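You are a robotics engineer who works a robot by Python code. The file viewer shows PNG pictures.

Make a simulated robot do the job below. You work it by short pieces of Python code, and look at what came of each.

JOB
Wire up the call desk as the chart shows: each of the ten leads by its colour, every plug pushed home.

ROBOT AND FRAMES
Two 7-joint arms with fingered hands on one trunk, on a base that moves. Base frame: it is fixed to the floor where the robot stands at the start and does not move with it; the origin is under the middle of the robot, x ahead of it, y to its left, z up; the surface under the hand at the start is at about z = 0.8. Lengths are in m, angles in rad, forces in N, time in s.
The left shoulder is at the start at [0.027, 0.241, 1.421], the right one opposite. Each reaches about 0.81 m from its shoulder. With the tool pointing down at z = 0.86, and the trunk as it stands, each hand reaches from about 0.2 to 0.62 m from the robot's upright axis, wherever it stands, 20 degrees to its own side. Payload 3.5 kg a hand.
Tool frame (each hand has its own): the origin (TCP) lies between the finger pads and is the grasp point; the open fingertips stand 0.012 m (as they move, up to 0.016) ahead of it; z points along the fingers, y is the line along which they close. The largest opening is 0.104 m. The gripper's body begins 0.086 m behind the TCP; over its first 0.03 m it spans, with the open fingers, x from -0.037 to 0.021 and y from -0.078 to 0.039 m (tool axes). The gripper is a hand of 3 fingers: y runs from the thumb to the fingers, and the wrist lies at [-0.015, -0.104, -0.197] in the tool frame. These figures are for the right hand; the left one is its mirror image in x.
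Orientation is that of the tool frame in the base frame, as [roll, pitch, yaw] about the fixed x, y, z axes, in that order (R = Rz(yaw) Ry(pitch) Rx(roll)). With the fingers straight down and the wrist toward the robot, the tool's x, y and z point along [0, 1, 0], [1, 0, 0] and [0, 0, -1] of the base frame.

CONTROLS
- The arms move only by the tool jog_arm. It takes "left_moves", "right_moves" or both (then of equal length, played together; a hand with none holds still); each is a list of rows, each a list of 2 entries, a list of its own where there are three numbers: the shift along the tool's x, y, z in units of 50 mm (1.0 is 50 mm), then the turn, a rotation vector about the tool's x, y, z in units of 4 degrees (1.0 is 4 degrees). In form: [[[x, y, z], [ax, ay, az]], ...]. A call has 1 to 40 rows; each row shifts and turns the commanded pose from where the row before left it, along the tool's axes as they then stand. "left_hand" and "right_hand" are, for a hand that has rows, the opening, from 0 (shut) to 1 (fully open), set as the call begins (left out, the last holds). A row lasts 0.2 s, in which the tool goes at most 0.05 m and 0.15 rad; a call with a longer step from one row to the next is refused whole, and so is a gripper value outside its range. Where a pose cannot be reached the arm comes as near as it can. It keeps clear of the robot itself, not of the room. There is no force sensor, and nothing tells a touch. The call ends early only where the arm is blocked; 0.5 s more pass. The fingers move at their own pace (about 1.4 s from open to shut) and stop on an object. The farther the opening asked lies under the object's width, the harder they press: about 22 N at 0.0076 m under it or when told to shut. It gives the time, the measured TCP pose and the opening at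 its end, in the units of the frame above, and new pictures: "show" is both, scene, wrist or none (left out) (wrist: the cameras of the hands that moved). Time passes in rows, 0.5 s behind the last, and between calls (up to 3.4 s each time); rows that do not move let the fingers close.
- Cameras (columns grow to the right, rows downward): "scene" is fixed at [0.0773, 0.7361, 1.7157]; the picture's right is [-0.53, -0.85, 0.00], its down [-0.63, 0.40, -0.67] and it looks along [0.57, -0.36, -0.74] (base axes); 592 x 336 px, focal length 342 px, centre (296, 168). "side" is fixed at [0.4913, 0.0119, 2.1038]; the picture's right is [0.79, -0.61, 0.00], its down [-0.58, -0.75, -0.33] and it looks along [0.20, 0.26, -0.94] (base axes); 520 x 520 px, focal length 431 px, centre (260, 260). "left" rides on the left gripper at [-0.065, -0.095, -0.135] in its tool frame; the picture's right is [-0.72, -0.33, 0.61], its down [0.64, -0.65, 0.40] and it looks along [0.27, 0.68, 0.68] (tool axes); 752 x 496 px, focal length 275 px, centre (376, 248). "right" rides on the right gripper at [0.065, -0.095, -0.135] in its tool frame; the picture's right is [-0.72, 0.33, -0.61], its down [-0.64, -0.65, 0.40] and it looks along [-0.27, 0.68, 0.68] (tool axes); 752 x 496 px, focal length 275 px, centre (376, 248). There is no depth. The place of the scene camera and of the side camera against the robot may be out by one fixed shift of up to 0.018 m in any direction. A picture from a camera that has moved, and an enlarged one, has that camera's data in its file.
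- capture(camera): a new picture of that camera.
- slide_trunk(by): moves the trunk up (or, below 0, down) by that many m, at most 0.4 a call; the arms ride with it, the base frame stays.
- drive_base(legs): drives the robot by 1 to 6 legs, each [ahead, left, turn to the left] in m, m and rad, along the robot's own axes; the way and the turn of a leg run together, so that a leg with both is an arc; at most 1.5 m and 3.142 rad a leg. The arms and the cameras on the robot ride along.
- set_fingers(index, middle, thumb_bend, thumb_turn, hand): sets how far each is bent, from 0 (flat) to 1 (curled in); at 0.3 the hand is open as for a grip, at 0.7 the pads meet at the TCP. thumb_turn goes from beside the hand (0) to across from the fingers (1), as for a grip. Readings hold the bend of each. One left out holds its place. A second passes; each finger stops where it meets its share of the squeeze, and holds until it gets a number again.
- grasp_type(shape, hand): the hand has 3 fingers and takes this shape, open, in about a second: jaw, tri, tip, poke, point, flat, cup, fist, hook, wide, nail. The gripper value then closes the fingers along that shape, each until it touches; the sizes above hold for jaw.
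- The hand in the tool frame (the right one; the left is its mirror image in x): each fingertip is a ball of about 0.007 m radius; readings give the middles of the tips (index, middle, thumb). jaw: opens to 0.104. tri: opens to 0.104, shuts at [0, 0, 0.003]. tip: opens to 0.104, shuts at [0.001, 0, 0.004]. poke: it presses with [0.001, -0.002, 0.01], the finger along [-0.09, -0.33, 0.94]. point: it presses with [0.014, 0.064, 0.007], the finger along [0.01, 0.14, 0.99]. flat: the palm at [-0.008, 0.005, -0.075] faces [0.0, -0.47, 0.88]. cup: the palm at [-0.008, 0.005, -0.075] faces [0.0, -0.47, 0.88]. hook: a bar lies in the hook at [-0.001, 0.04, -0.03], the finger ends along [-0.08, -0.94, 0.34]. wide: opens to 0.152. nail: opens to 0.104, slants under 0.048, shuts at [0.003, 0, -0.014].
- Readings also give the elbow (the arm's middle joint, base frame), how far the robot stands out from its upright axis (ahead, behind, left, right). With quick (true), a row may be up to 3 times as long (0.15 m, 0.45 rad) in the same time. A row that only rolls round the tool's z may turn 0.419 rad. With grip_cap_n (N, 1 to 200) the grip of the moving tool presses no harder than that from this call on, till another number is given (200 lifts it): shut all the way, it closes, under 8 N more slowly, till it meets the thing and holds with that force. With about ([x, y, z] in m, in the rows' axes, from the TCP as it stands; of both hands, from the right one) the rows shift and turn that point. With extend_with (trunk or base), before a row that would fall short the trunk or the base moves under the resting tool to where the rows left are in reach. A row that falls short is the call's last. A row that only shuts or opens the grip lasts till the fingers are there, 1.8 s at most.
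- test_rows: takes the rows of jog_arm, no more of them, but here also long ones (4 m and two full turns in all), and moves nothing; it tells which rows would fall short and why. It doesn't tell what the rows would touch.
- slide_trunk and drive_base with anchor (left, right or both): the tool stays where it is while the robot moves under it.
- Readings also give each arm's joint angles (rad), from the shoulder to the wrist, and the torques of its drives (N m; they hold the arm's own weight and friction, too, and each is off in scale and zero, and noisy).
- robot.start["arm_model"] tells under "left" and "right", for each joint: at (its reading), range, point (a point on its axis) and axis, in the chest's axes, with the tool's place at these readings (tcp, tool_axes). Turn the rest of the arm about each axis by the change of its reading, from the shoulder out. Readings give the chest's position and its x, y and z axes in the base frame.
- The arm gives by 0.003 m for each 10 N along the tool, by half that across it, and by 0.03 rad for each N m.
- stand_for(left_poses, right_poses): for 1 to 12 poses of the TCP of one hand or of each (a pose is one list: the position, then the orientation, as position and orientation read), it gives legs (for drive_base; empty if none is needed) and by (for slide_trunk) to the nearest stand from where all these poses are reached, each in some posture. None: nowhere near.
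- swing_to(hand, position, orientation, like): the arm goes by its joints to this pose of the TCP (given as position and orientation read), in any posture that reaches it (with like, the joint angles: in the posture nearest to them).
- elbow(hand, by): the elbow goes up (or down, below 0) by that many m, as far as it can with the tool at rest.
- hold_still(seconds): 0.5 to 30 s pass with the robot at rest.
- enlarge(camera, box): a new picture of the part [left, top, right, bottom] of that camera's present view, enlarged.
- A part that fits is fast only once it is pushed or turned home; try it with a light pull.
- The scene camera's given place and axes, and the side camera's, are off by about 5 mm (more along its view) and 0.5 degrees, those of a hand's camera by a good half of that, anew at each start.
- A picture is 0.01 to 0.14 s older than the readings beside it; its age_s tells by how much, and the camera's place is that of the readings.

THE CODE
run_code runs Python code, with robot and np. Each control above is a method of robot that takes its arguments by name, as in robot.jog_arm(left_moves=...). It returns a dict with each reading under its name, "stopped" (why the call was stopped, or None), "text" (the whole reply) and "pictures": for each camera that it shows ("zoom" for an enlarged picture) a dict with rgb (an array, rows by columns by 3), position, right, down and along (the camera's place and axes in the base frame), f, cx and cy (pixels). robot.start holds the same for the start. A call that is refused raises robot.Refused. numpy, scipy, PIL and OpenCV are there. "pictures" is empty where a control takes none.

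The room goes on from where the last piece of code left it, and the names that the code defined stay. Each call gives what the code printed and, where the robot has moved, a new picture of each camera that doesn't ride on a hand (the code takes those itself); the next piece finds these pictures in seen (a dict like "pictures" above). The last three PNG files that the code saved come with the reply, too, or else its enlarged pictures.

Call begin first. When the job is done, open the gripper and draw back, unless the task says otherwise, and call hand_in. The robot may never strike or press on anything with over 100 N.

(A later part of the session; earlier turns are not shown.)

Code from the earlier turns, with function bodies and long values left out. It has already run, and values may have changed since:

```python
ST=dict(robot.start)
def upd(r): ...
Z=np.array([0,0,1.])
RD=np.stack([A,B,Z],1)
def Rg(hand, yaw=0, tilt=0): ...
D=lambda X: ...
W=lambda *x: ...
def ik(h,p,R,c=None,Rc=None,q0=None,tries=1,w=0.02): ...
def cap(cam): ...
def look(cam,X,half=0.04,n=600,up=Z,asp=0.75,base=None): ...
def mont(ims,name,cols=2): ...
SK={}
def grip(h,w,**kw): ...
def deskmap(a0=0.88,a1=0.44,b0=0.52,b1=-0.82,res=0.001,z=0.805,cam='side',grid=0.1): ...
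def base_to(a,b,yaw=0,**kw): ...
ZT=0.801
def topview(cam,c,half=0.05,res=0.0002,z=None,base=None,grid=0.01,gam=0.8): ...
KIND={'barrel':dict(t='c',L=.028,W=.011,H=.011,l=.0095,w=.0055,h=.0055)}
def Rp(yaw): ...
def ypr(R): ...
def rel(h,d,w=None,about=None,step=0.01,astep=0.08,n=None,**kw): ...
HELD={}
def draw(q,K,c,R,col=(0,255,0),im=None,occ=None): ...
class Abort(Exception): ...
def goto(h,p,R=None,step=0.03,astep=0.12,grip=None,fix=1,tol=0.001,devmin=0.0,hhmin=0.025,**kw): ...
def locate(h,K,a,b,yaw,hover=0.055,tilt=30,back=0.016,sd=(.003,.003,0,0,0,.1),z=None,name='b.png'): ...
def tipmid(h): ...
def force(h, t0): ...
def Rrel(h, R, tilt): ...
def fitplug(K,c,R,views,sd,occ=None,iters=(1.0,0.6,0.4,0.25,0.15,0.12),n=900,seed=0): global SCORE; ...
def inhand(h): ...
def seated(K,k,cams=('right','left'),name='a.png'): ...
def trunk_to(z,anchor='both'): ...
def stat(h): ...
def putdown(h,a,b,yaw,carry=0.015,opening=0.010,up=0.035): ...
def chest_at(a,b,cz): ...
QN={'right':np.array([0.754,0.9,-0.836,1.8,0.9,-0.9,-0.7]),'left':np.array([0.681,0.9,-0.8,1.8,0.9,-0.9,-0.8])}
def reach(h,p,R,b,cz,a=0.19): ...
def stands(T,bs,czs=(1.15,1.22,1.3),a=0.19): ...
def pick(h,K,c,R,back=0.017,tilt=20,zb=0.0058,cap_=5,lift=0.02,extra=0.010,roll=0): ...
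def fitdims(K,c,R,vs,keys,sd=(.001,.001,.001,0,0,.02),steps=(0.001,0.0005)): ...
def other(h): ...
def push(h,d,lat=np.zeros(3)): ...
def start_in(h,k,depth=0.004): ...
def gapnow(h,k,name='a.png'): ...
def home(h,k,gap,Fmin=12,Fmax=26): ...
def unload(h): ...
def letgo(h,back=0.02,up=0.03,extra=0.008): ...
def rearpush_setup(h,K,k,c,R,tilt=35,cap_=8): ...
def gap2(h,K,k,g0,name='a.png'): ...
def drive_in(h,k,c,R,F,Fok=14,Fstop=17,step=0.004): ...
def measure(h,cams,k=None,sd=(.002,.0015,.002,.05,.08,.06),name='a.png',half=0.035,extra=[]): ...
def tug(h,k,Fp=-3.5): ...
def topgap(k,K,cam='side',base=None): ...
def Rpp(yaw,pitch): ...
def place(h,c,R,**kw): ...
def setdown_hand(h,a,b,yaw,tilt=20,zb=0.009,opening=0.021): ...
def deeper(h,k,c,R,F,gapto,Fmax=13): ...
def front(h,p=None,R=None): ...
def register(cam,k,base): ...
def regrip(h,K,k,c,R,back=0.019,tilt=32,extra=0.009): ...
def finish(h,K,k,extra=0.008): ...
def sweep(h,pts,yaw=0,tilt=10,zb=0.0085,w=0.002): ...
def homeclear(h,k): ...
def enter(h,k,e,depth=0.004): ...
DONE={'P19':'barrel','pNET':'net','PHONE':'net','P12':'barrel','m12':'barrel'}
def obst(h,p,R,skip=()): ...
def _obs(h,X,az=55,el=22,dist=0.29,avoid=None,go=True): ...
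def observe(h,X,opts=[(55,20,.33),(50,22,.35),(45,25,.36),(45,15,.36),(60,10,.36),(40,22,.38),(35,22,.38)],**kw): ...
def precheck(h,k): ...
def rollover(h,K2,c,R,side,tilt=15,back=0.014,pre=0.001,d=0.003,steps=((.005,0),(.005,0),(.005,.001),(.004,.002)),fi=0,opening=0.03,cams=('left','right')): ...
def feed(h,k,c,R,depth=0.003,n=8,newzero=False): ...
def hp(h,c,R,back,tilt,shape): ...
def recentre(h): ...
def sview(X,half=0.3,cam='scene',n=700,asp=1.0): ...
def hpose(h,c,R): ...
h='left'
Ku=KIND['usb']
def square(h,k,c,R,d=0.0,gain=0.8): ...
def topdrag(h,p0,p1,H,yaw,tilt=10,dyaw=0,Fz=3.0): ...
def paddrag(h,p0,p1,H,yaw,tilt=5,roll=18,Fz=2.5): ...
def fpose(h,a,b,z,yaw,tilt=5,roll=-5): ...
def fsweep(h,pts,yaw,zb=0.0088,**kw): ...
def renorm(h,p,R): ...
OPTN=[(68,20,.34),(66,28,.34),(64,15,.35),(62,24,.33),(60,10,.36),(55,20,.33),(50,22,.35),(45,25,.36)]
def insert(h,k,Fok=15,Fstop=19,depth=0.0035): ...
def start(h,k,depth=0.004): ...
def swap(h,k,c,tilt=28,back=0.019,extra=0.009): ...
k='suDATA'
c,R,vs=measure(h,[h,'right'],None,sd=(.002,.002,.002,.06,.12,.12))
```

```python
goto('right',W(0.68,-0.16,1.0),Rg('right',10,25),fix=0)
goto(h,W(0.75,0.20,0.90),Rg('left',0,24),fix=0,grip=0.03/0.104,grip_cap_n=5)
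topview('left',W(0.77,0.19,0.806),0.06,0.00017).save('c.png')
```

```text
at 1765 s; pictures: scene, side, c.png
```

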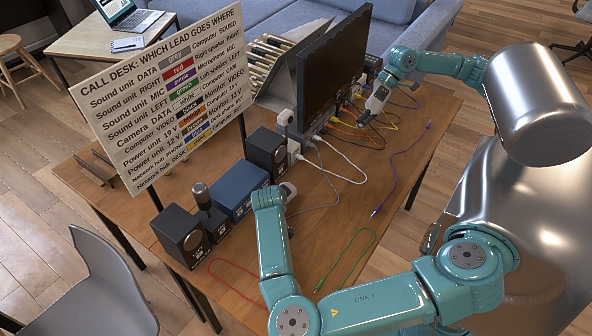

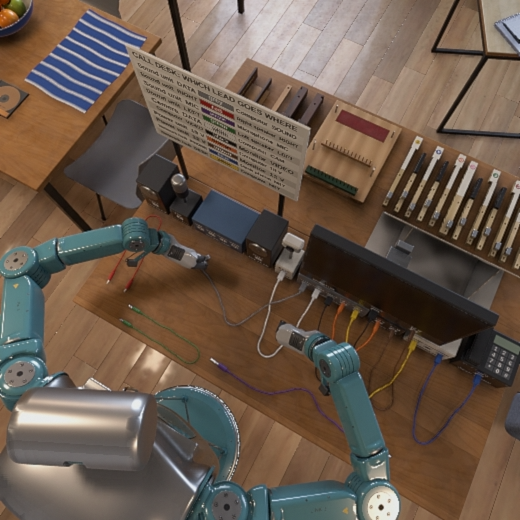

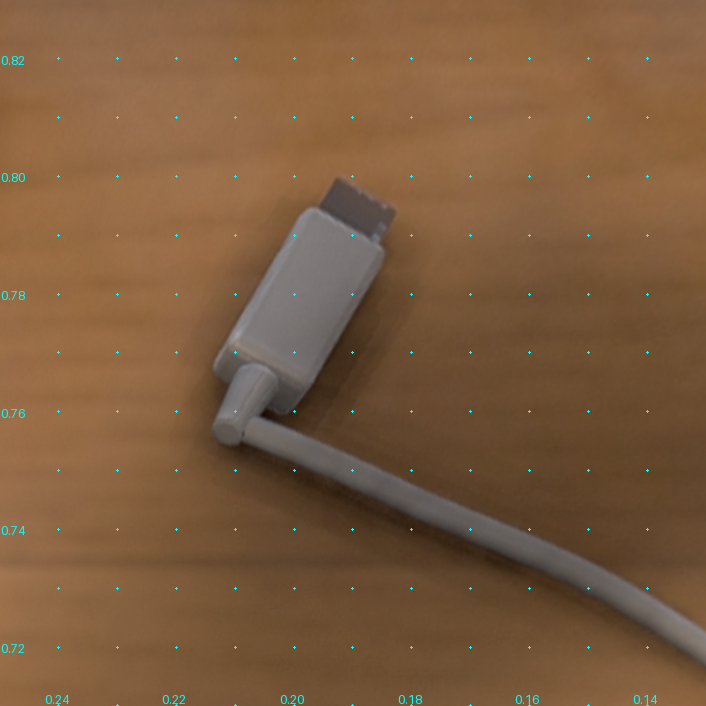

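```python
upd(robot.grasp_type(shape='tip',hand='left'));grip(h,0.002,grip_cap_n=6)
sweep('left',[(0.786,0.164),(0.789,0.185),(0.790,0.203)],yaw=0,tilt=20,zb=0.009)
goto(h,W(0.75,0.21,0.90),Rg('left',10,24),fix=0)
upd(robot.grasp_type(shape='nail',hand='left'));grip(h,0.03,grip_cap_n=5)
topview('left',W(0.77,0.20,0.806),0.06,0.00017).save('c.png')
```

```text
[-1.3  0.6  0.9]
at 1782 s; pictures: scene, side, c.png
```

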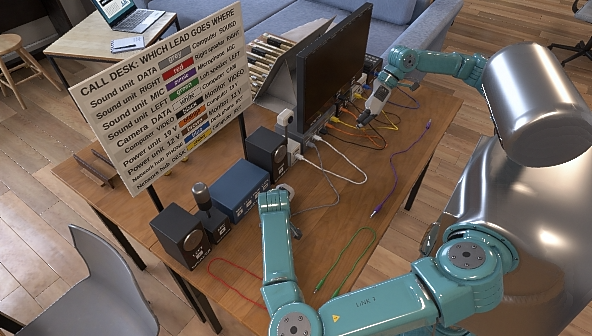

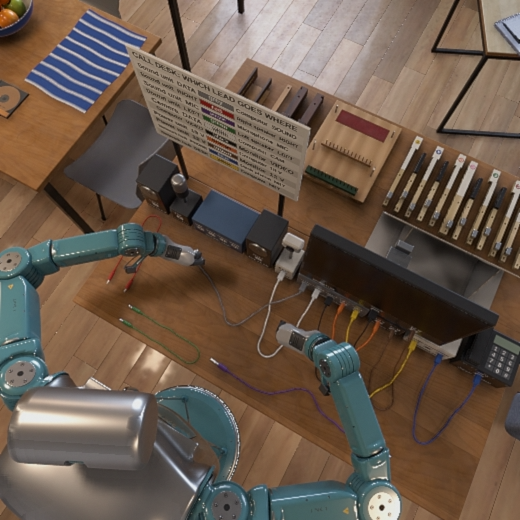

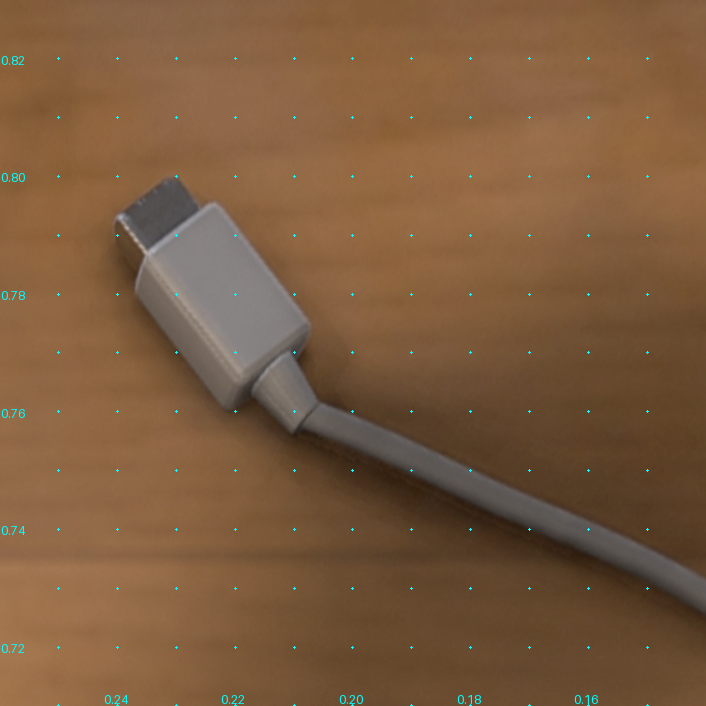

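```python
def held(h):
    if not inhand(h): raise Abort('plug lost')
c,R,im=locate(h,Ku,0.789,0.229,36,tilt=26,back=0.02)
pick(h,Ku,c,R,back=0.0195,tilt=26,zb=0.0058,cap_=5,lift=0.012,extra=0.009)
grip(h,0,grip_cap_n=14);held(h)
place(h,W(0.795,0.20,0.835),Rp(20),step=0.01,fix=0);held(h)
place(h,W(0.81,0.125,0.845),Rp(0),step=0.01,fix=0);held(h)
precheck(h,k);print(np.round(ST['left_joint angles'],2),homeclear(h,k))
observe('right',SK[k],opts=OPTN)
c,R,vs=measure(h,[h,'right'],None,sd=(.002,.002,.002,.06,.12,.12))
```

```text
located [0.7891 0.2306 0.805 ] [37.3 -0.   0. ] shift [ 0.1  1.6 -0. ]
down F [-0.4 -0.1 -5.2]
left [0.7815 0.2231 0.7971] w 0.0248 bend [0.71, 0.93, 0.5, 1.0] tips [[-2.5, 19.2, -13.7], [-2.1, -20.6, -15.2]] tip z [7.3 8.7]
left [0.7801 0.223  0.8043] w 0.0125 bend [0.73, 0.97, 0.5, 1.0] tips [[-2.8, 13.1, -13.2], [-3.5, -14.2, -15.6]] tip z [13.9 15.7]
elbow 1.03 err 0.000 margin 0.74 front 5.0 hands 0.257 obst 0.116
[ 1.31  0.59 -1.41  1.42  1.48 -0.68 -1.03] [ 5.  5. 20. 20. 18. 22. 37. 54. 63.]
  plug [0.8099 0.1253 0.8448] ypr [ 1.5 -0.9  0.6] grip (array([-20. ,   1.8,   3.3]), np.float64(27.1))
at 1796 s; pictures: scene, side, b.png, a.png
```

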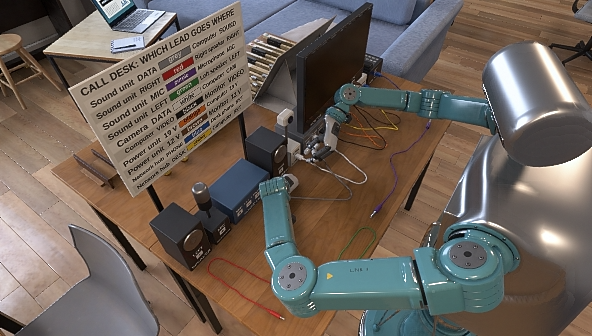

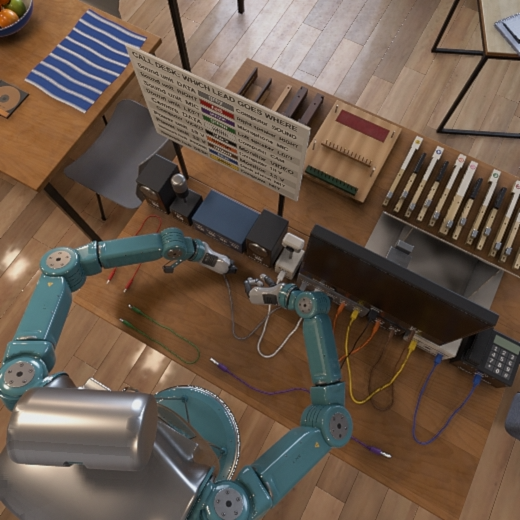

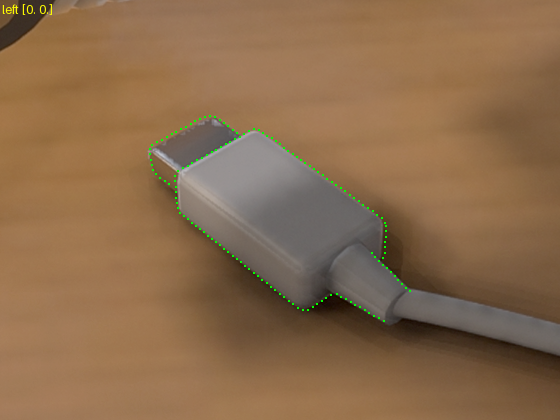

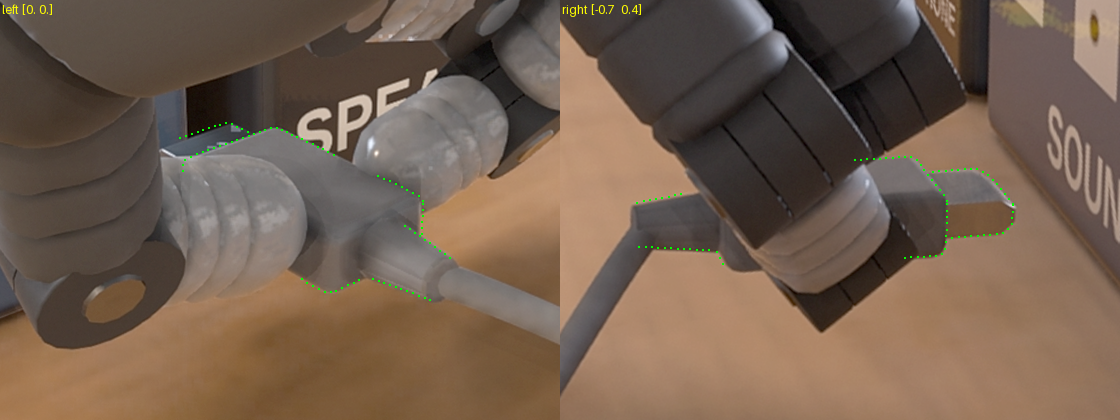

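```python
c,R,F,ok=start(h,k,depth=0.0042)
if ok:
    c,R,F=swap(h,k,c)
    if abs(ypr(R)[:2]).max()>2.5: c,R,F=square(h,k,c,R,0.001)
    c,R,F=drive_in(h,k,c,R,F,Fok=15,Fstop=19,step=.003)
```

```text
tip [-6.6  0.6  0.3] gap 15.6 ypr [ 0.1 -0.5 -0.3] grip [-18.7   0.2   3.8] reg 0.32 0.54
  tip [-1.8  0.1 -0.9] gap 10.8 ypr [ 0.1 -0.4 -0.5] grip [-20.4   1.8   3.9] reg 0.28 0.42
  tip [-1.8  0.1  0.2] gap 10.8 ypr [-0.  -0.4  0.3] grip [-19.4   1.    3.9] reg 0.28 0.43
 pushed 2.5 F [ 3.9 -1.8 -1.9] w 0.0119
  tip [ 0.9 -0.1  0. ] gap 8.1 ypr [ 0.5 -0.4  0. ] grip [-19.    0.8   3.1] reg 0.29 0.32
 pushed 2.5 F [ 4.3 -1.4 -1.1] w 0.0116
  tip [ 2.2 -0.1 -0.2] gap 6.8 ypr [ 0.4 -1.6  0.8] grip [-19.1   1.1   4. ] reg 0.29 0.25
 pushed 2.0 F [ 4.3 -1.2 -0.1] w 0.0116
  tip [ 2.9  0.1 -0.3] gap 6.1 ypr [-1.2 -1.5  1.3] grip [-19.6   0.6   2.7] reg 0.29 0.26
 pushed 1.3 F [ 9.5 -3.  -2.4] w 0.0119
  tip [ 3.1 -0.1 -0. ] gap 5.9 ypr [-0.9 -2.5  0.4] grip [-19.1  -0.1   2.4] reg 0.30 0.20
 pushed 1.1 F [10.5 -3.5 -2.6] w 0.012
  tip [ 4.4 -0.4 -0.5] gap 4.6 ypr [-0.3 -2.8  0.1] grip [-18.9   1.2   2.4] reg 0.31 0.69
True
 squared F [ 6.8 -1.2 -1. ]
  tip [ 4.4 -0.4 -0.3] gap 4.6 ypr [-0.3 -2.9 -0.5] grip [-19.6   0.7   1.9] reg 0.31 0.70
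plug [0.8498 0.1246 0.8418] [-1.6 -2.4  0.9] tip-socket [ 3.52 -0.39  0.33] shoulder [-5.47 -0.14  0.71]
left [0.8282 0.1255 0.8447] w 0.0106 bend [0.66, 1.0, 0.65, 1.0] tips [[-0.3, 10.9, 3.5], [0.6, -12.8, 2.1]] tip z [40.5 42.1]
  tip [3.6 0.3 0.1] gap 5.4 ypr [-4.1 -1.8  0.6] grip [-20.3  -0.7   0.3] reg 0.37 0.51
 squared F [2.4 1.  0.9]
  tip [ 3.5  0.6 -0. ] gap 5.5 ypr [2.5 0.2 0.1] grip [-19.3  -0.7  -0.1] reg 0.36 0.42
 pushed 3.0 F [ 8.6 -0.1 -1.9] w 0.0105
  tip [ 3.7  0.8 -0.1] gap 5.3 ypr [2.6 0.9 0.1] grip [-20.   -0.    1.3] reg 0.35 0.41
 pushed 3.0 F [12.3  0.7 -1.6] w 0.0107
  tip [4.3 0.6 0.1] gap 4.7 ypr [ 3.5  1.1 -0.1] grip [-18.9   0.8  -0.7] reg 0.36 0.36
 pushed 3.0 F [13.1  1.6 -1.2] w 0.0112
  tip [6.9 1.3 0. ] gap 2.0 ypr [ 5.9  0.7 -1.4] grip [-19.6   0.2  -0.3] reg 0.37 0.29
 pushed 3.0 F [15.4  1.6 -1. ] w 0.0112
  tip [ 9.2  0.4 -0.3] gap -0.2 ypr [ 1.6 -1.  -1.6] grip [-17.8   0.6  -0.5] reg 0.36 0.28
at 1818 s; pictures: scene, side, b.png, a.png
```

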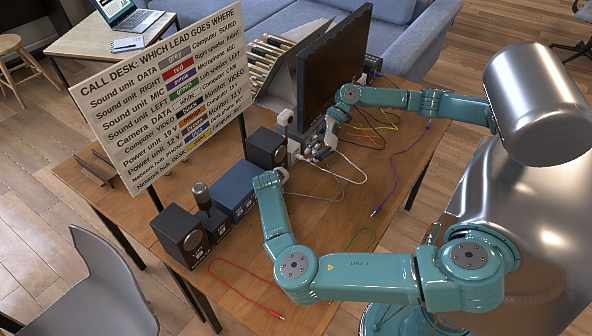

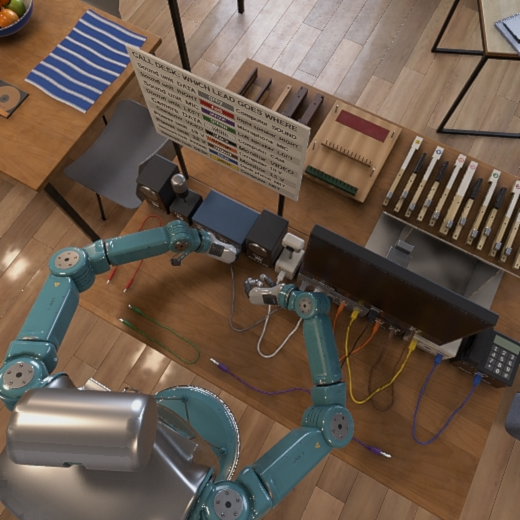

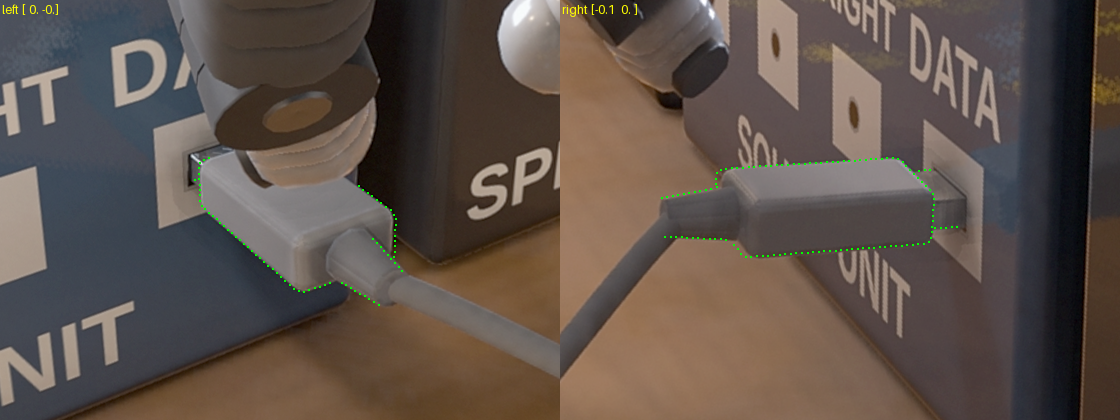

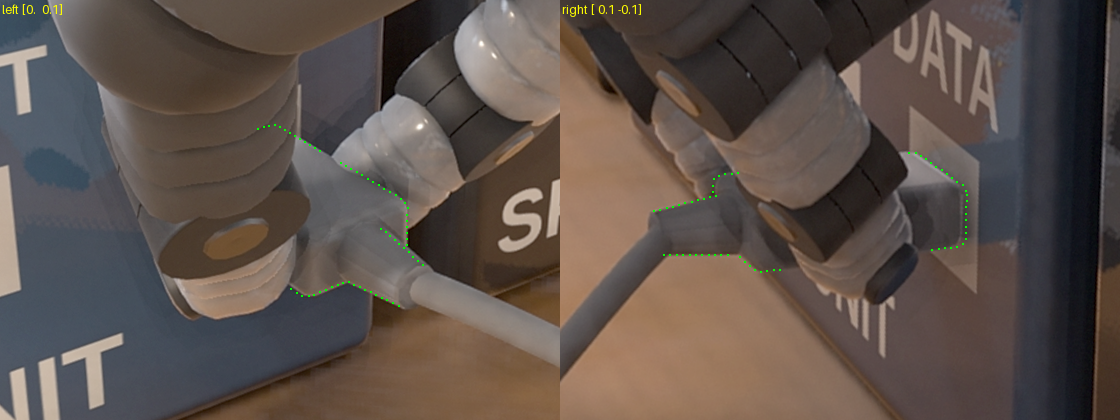

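```python
push(h,0.0015);c,R=finish(h,Ku,k);DONE['suDATA']='usb'
goto(h,W(0.68,0.14,1.0),Rg('left',0,24),fix=0)
goto('right',W(0.64,-0.2,1.02),Rg('right',10,25),fix=0)
base=cap('side');mont([topgap(x,KIND[DONE[x]],base=base) for x in('suDATA','cam','SOUND','CAM')],'b.png',4)
Kj=KIND['jack']
def reach2(h,X,yaw,tilt,b,cz,a=0.19,shape='nail'):
    c,Rc=chest_at(a,b,cz);q=QN[h]
    for s in(0.25,0.5,0.75,1):
        _,p,R=hp(h,X,Rp(yaw*s),0.02,tilt,shape);q,e,m=ik(h,p,R,c,Rc,q0=q)
    return round(float(min(m,q[3]-0.5)),2) if e<0.01 else -1
X=W(0.579,0.365,0.806)
for hh,yy,bs in(('left',180,(0.0,0.1,0.2,0.3)),('right',-180,(0.35,0.45,0.55))):
    for cz in(1.25,1.33):
        print(hh,cz,[(b,reach2(hh,X,yy,24,b,cz),reach2(hh,X,yy,10,b,cz)) for b in bs])
```

```text
pushed 1.5 F [17.9  0.8 -1.9] w 0.0113
 pushed 1.5 F [18.9  1.4 -0.7] w 0.0116
plug [0.8557 0.1248 0.8412] [-0.5 -1.5 -0. ] tip-socket [2.44 0.05 0.14] shoulder [0.34 0.07 0.2 ]
left 1.25 [(0.0, 0.2, 0.24), (0.1, 0.05, 0.11), (0.2, -1, 0.0), (0.3, -1, -1)]
left 1.33 [(0.0, 0.34, 0.39), (0.1, 0.18, 0.26), (0.2, -0.07, 0.15), (0.3, -1, -0.21)]
right 1.25 [(0.35, -1, -1), (0.45, -1, -1), (0.55, 0.0, 0.02)]
right 1.33 [(0.35, -1, -1), (0.45, -1, 0.06), (0.55, 0.06, 0.16)]
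at 1828 s; pictures: scene, side, a.png, b.png
```

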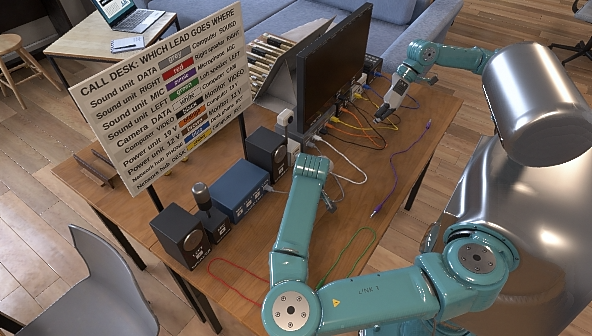

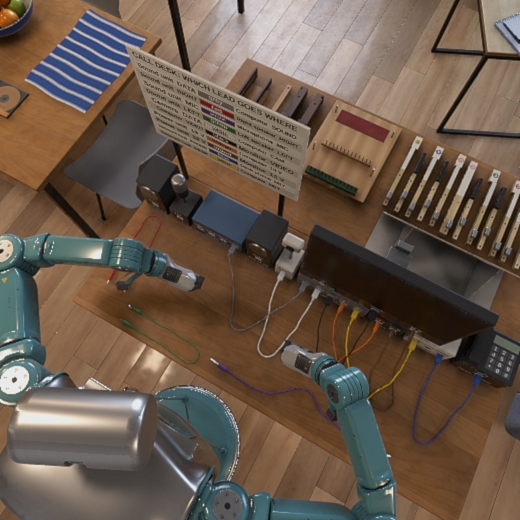

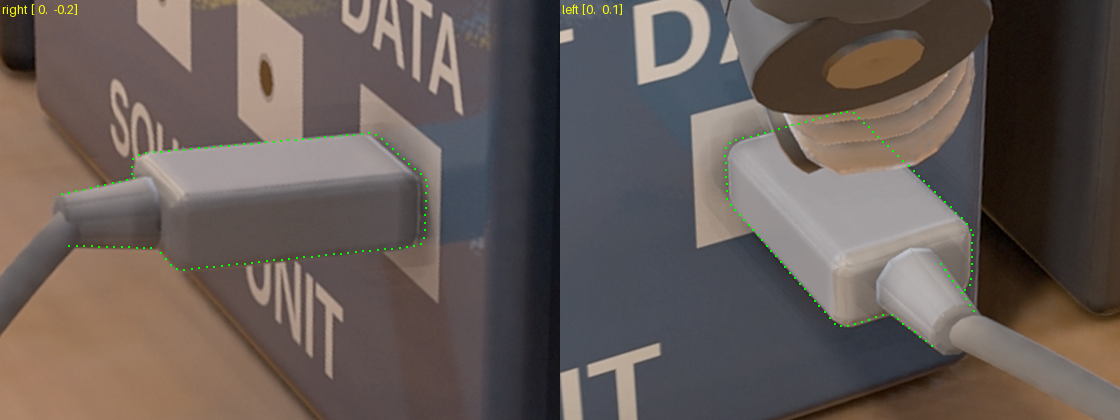

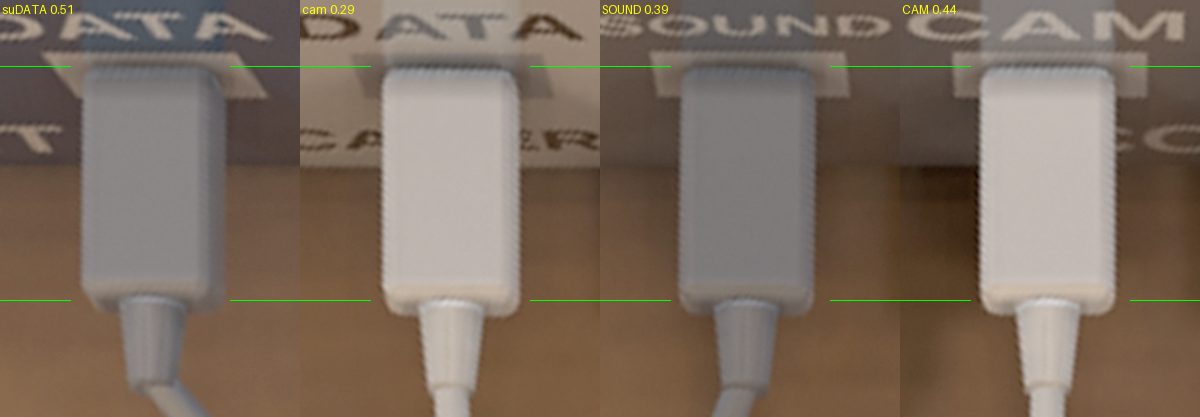

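```python
T=[hp('left',W(0.607,0.365,0.806),Rp(0),0.014,12,'nail'),hp('left',W(0.63,0.28,0.83),Rp(60),0.014,12,'nail'),hp('left',W(0.66,0.22,0.806),Rp(125),0.014,12,'nail')]
stands(T,[0.0,0.05,0.1],czs=(1.22,1.28))
base_to(0.19,0.06);trunk_to(1.27)
upd(robot.grasp_type(shape='nail',hand='left'));grip(h,0.022,grip_cap_n=5)
goto(h,W(0.595,0.365,0.865),Rg('left',0,12),fix=0)
v=look('left',W(0.585,0.39,0.806),0.055,800)
c1,R1=fitplug(Kj,W(0.579,0.364,0.806),Rp(181),[v],(.003,.004,0,0,0,.08))
c2,R2=fitplug(Kj,W(0.578,0.420,0.806),Rp(185),[v],(.003,.004,0,0,0,.08))
print(D(c1),ypr(R1),D(c2),ypr(R2))
v1=look('left',c1-R1[:,0]*.008,0.03,560)
Kj2,c1,R1=fitdims(Kj,c1,R1,[v1],['W','l','w','L'],steps=(0.0005,));print(D(c1),ypr(R1))
mont([draw(v1,Kj2,c1,R1),draw(v,Kj,c2,R2)],'a.png')
```

```text
1.22 0.00:[0.87, 0.45, 0.35] | 0.05:[0.86, 0.42, 0.29] | 0.10:[0.76, 0.43, 0.23]
1.28 0.00:[0.8, 0.65, 0.47] | 0.05:[0.93, 0.63, 0.41] | 0.10:[0.99, 0.64, 0.35]
base at [0.1965 0.0575] -0.3
chest [0.223  0.0585 1.2675]
[0.58   0.3568 0.806 ] [-177.8    0.    -0. ] [0.5774 0.4195 0.806 ] [-173.2    0.    -0. ]
{'W': 10.5, 'l': 13.0, 'w': 3.5, 'L': 27.5} 0.2394013326677959
[0.5801 0.3569 0.8062] [-177.8    0.    -0. ]
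at 1837 s; pictures: scene, side, a.png
```

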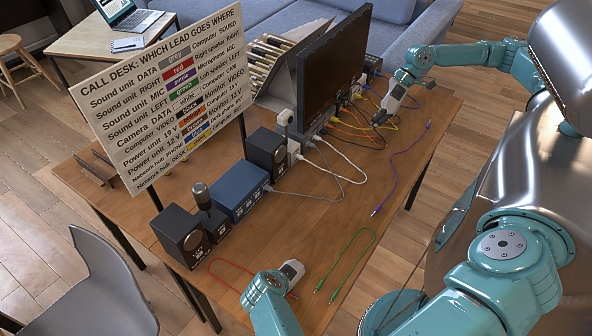

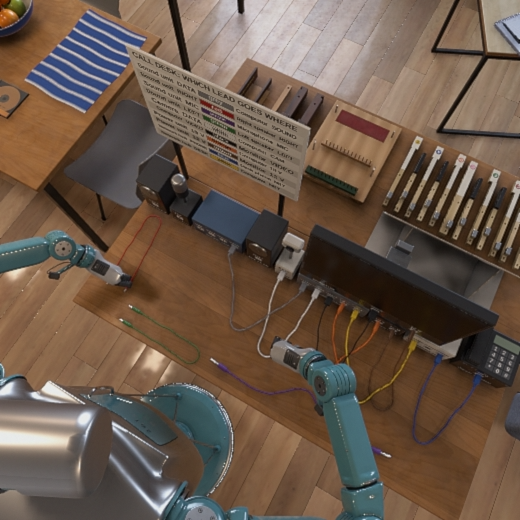

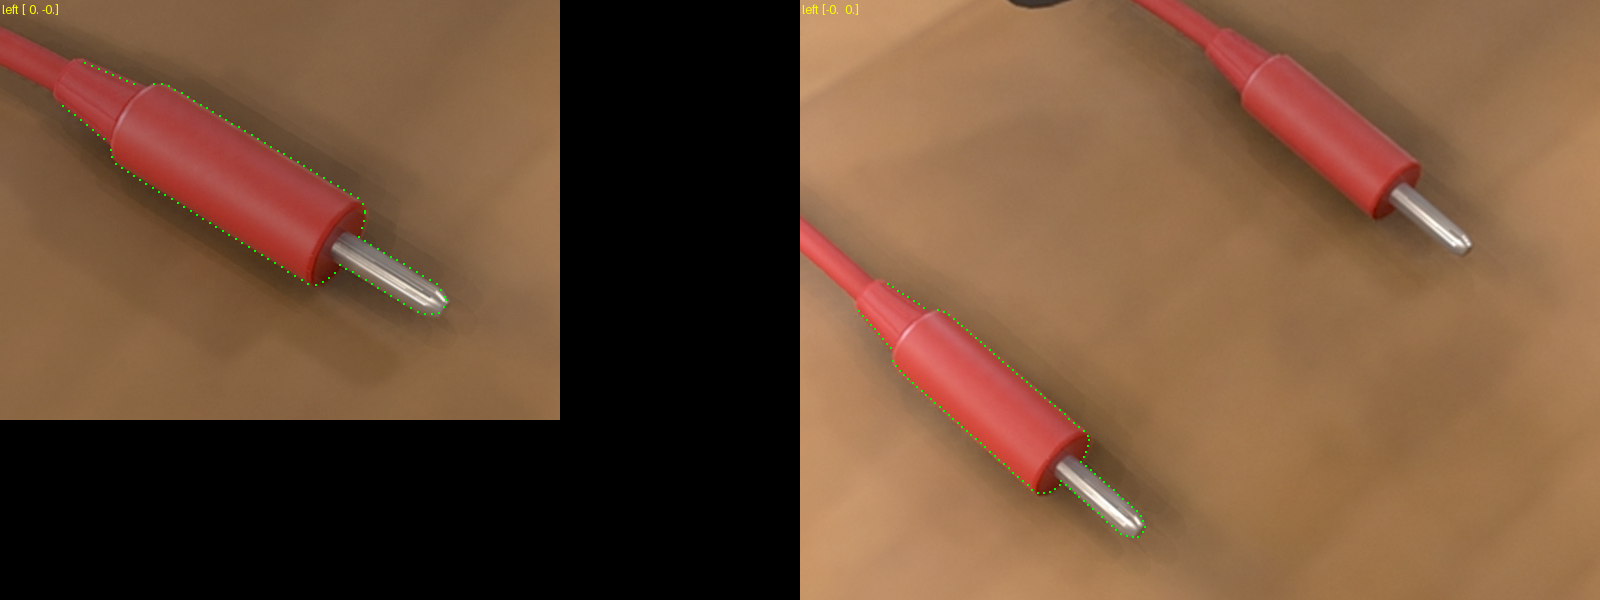

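```python
cv=c1-R1[:,0]*0.028;Rv=Rp(ypr(R1)[0]+180)
pick(h,Kj,cv,Rv,back=0.012,tilt=12,zb=0.0056,cap_=5,lift=0.012,extra=0.009);HELD[h]['roll']=0
grip(h,0,grip_cap_n=14);held(h)
place(h,W(0.625,0.32,0.825),Rp(25),step=0.01,fix=0);held(h)
place(h,W(0.66,0.25,0.825),Rp(55),step=0.01,fix=0);held(h)
place(h,W(0.69,0.17,0.825),Rp(85),step=0.01,fix=0);held(h)
deskmap(0.88,0.44,0.50,-0.06,res=0.0007,grid=0.05).save('c.png')
```

```text
down F [ 0.1  0.7 -5.6]
left [0.6036 0.3571 0.7953] w 0.0192 bend [0.72, 0.93, 0.5, 1.0] tips [[-2.2, 16.9, -14.2], [-3.2, -18.6, -14.3]] tip z [7.7 7.6]
left [0.6028 0.3567 0.8011] w 0.0061 bend [0.75, 0.97, 0.5, 1.0] tips [[-3.2, 9.2, -13.5], [-2.5, -13.9, -14.9]] tip z [12.6 14.2]
at 1850 s; pictures: scene, side, c.png
```

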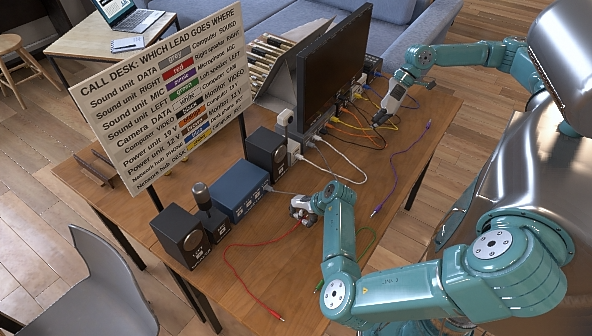

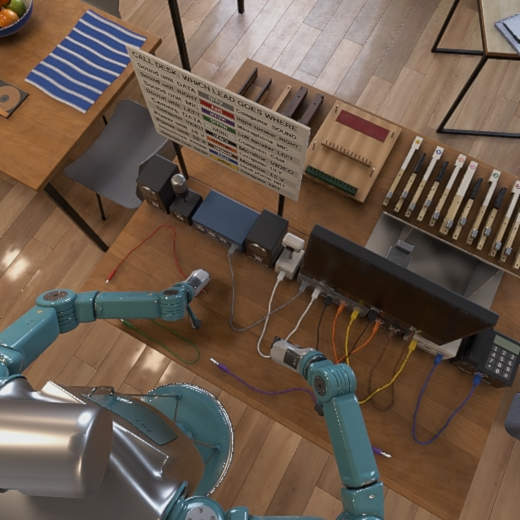

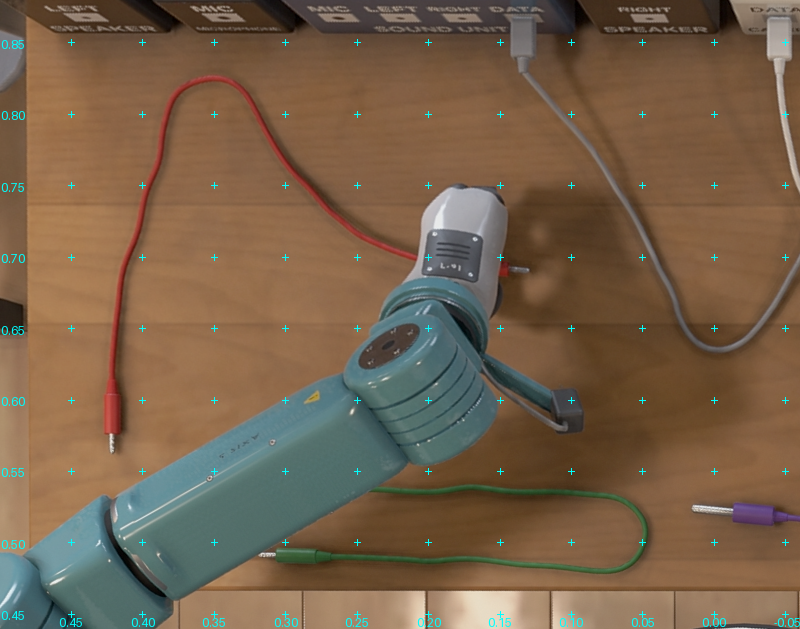

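```python
putdown(h,0.69,0.168,85,carry=0.01,opening=0.009,up=0.05)
goto(h,W(0.62,0.30,1.0),Rg('left',10,24),fix=0)
T=[hp('right',W(0.69,0.14,0.806),Rp(-98),0.02,24,'nail'),hp('right',W(0.69,0.14,0.86),Rp(-98),0.02,24,'nail'),hp('right',SK['Rspk'],Rp(0),0.02,24,'nail')]
stands(T,[0.12,0.2,0.28],czs=(1.17,1.22,1.28))
deskmap(0.88,0.44,0.50,-0.06,res=0.0007,grid=0.05).save('c.png')
```

```text
1.17 0.12:[0.2, 0.2, 0.52] | 0.20:[0.21, 0.34, 0.54] | 0.28:[0.28, 0.36, 0.45]
1.22 0.12:[0.13, 0.18, 0.15] | 0.20:[0.35, 0.2, 0.18] | 0.28:[0.39, 0.21, 0.03]
1.28 0.12:[-1, 0.09, -1] | 0.20:[0.33, 0.37, -1] | 0.28:[0.53, 0.4, -1]
at 1857 s; pictures: scene, side, c.png
```

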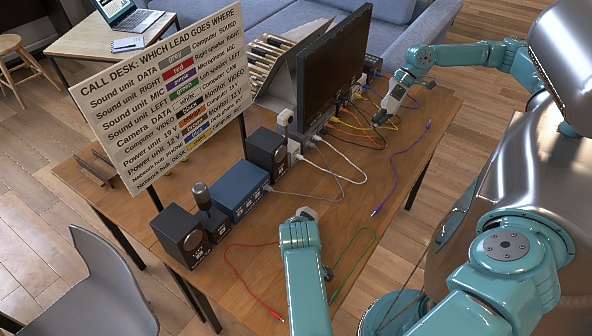

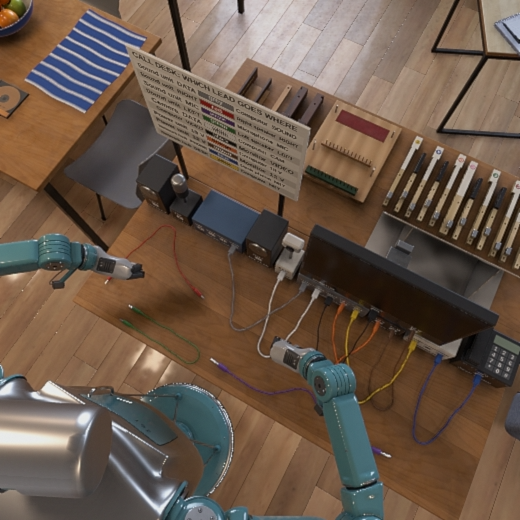

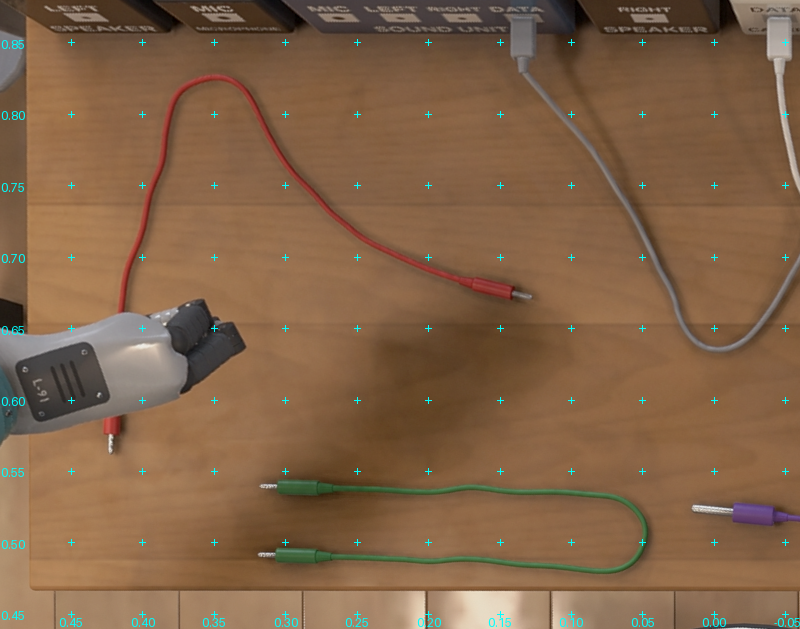

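```python
goto('left',W(0.62,0.26,1.02),Rg('left',0,24),fix=0)
upd(robot.grasp_type(shape='tip',hand='left'));grip('left',0.02,grip_cap_n=6)
base_to(0.19,0.26)
h='right';k='Rspk'
upd(robot.grasp_type(shape='nail',hand=h));grip(h,0.022,grip_cap_n=5)
goto(h,W(0.66,0.10,0.95),Rg(h,-50,24),fix=0)
c,R,im=locate(h,Kj,0.675,0.14,-104,tilt=24,back=0.02)
pick(h,Kj,c,R,back=0.020,tilt=24,zb=0.0056,cap_=5,lift=0.012,extra=0.009);HELD[h]['roll']=0
grip(h,0,grip_cap_n=18);held(h)
c,R,vs=measure(h,[h,'scene'],None)
```

```text
base at [0.1845 0.2601] 0.2
located [0.6755 0.1408 0.806 ] [-103.5   -0.    -0. ] shift [0.5 0.8 0. ]
down F [ 0.1  1.1 -3. ]
right [0.677  0.1497 0.7957] w 0.0197 bend [0.72, 0.93, 0.5, 1.0] tips [[3.1, 17.5, -14.0], [2.2, -17.2, -15.1]] tip z [6.2 7.6]
right [0.6789 0.1502 0.8057] w 0.0053 bend [0.75, 0.97, 0.5, 1.0] tips [[2.8, 8.8, -12.8], [1.6, -11.4, -14.5]] tip z [15.2 17.3]
  plug [0.6778 0.1333 0.8124] ypr [-106.8    3.9   -0.1] grip (array([-24.1,  -5.9,   6.7]), np.float64(21.0))
at 1877 s; pictures: scene, side, b.png, a.png
```

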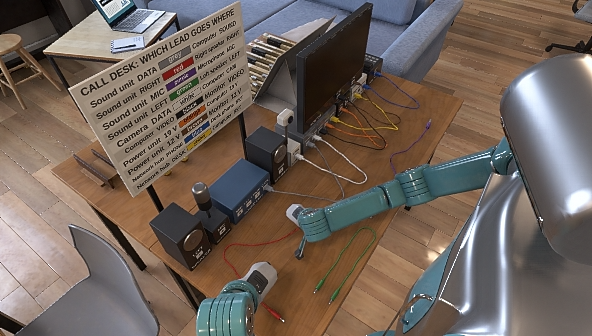

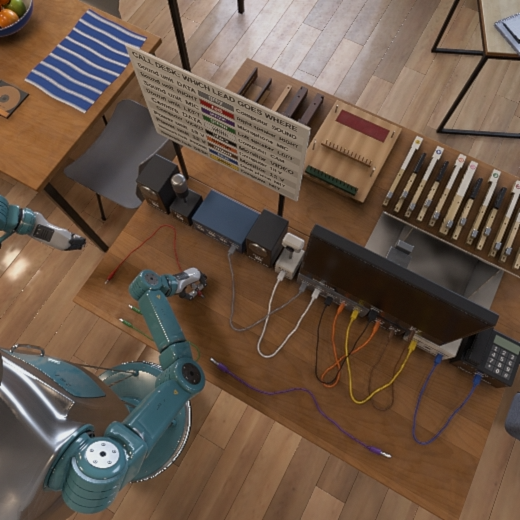

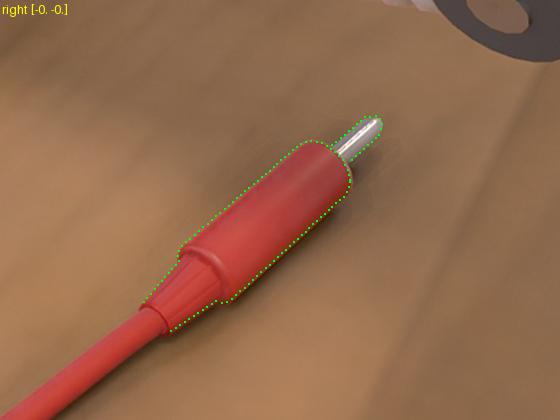

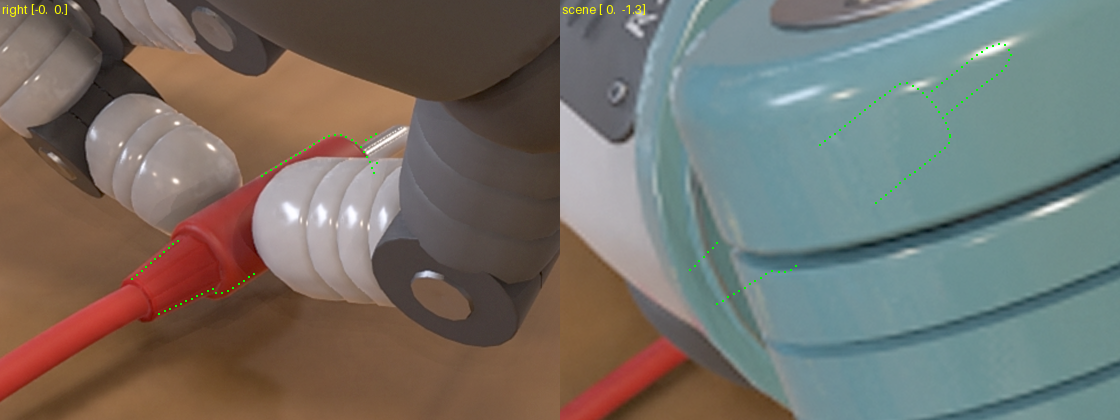

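```python
def nominal(h,back,up=0.001):
    tl=HELD[h]['tilt'];Rr=Rg(h,0,tl).T@RD;T=np.array(ST[h+'_fingertips']);m=(T[0]+T[2])/2
    HELD[h]['R']=Rr;HELD[h]['c']=m+Rr@np.array([back,0,-up])
nominal(h,0.020)
place(h,W(0.70,0.08,0.85),Rp(-75),step=0.012,fix=0);held(h)
place(h,W(0.755,0.04,0.87),Rp(-35),step=0.012,fix=0);held(h)
base_to(0.20,0.16,anchor='right');trunk_to(1.17);held(h)
place(h,W(0.805,0.039,0.85),Rp(0),step=0.01,fix=0);held(h)
precheck(h,k);print(np.round(ST[h+'_joint angles'],2),homeclear(h,k))
observe('left',SK[k],opts=OPTN)
c,R,vs=measure(h,[h,'left'],None,sd=(.002,.002,.002,.06,.12,.12))
```

```text
base at [0.2043 0.1646] 0.0
chest [0.2576 0.1637 1.1719]
elbow 1.04 err 0.000 margin 0.80 front 4.0 hands 0.323 obst 0.029
[ 1.25  0.65 -1.31  1.45  1.5  -0.78 -1.07] [ 4.  5. 17. 17. 14. 18. 31. 48. 56.]
  plug [0.8051 0.0384 0.8505] ypr [-0.8 10.4  0. ] grip (array([-20.8,  -0.5,   3.7]), np.float64(21.2))
at 1890 s; pictures: scene, side, a.png
```

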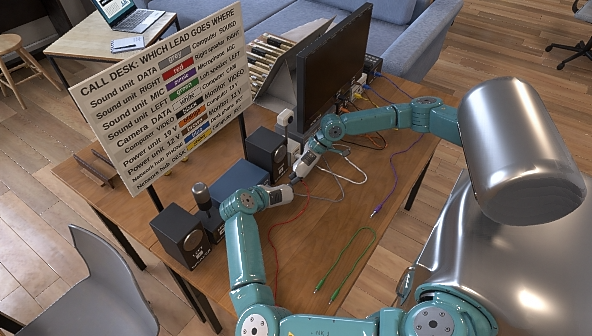

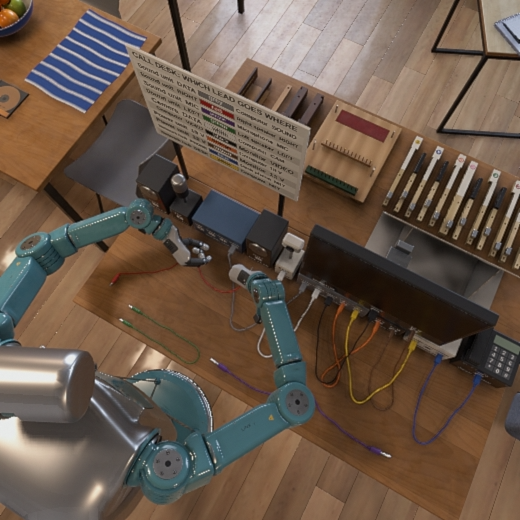

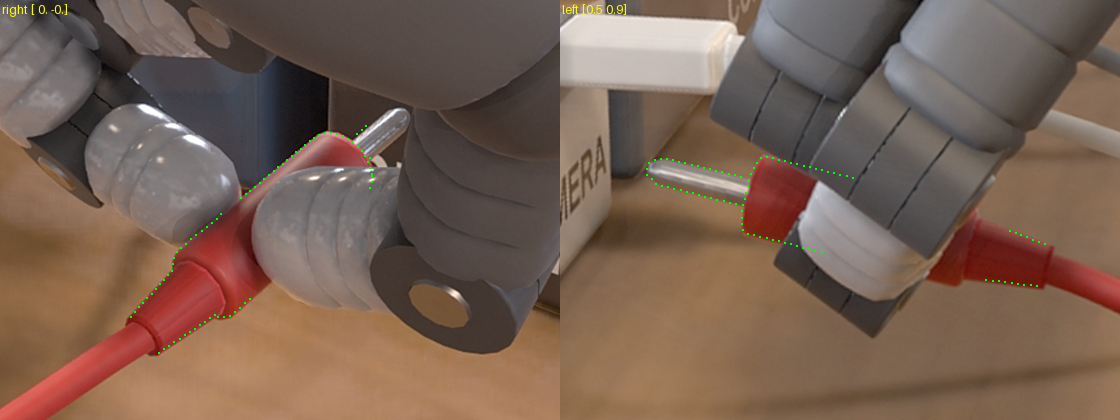

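```python
print(homeclear(h,k));precheck(h,k)
```

```text
[ 1.  1.  2.  2. -6. -4.  2. 11. 16.]
elbow 0.72 err 0.000 margin 0.67 front -6.0 hands 0.070 obst 0.028
at 1890 s; pictures: none, as the robot has not moved
```

```python
def relevel(h,a,b,yaw=0,tilt=26,back=0.020,cap_=18):
    K=HELD[h]['K'];Rh=Rg(h,yaw,tilt);g=W(a,b,0)-Rp(yaw)[:,0]*back;g[2]=ZT+0.0056
    p=g-Rh@tipmid(h)
    goto(h,p+Z*0.02,Rh,step=0.01,fix=0);T0=np.array(ST[h+'_joint torques'])
    goto(h,p,Rh,step=0.004,fix=0);print(force(h,T0));stat(h)
    grip(h,K['W']+0.003,grip_cap_n=5);grip(h,0,grip_cap_n=5)
    rel(h,Z*0.006,step=0.002);grip(h,0,grip_cap_n=cap_);rel(h,Z*0.01,step=0.005);held(h);stat(h)
    HELD[h]['tilt']=tilt;nominal(h,back,0.002)
relevel(h,0.812,0.022)
place(h,W(0.81,0.039,0.843),Rp(0),step=0.008,fix=0);held(h)
c,R,vs=measure(h,[h,'left'],None,sd=(.002,.002,.002,.06,.12,.12));print(homeclear(h,k))
```

```text
[ 1.1  1.9 -4.7]
right [0.8025 0.0224 0.7973] w 0.005 bend [0.75, 1.0, 0.5, 1.0] tips [[4.8, 7.6, -15.1], [2.2, -11.3, -15.2]] tip z [7.8 9. ]
right [0.8021 0.0228 0.8113] w 0.0062 bend [0.75, 1.0, 0.5, 1.0] tips [[3.9, 8.6, -13.6], [1.4, -12.3, -14.5]] tip z [20.8 22.7]
  plug [0.8092 0.0381 0.8442] ypr [-2.1  1.1 -0.1] grip (array([-21.1,  -0.6,  -0.1]), np.float64(21.1))
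[ 7.  6. 21. 19. 17. 19. 33. 48. 58.]
at 1900 s; pictures: scene, side, a.png
```

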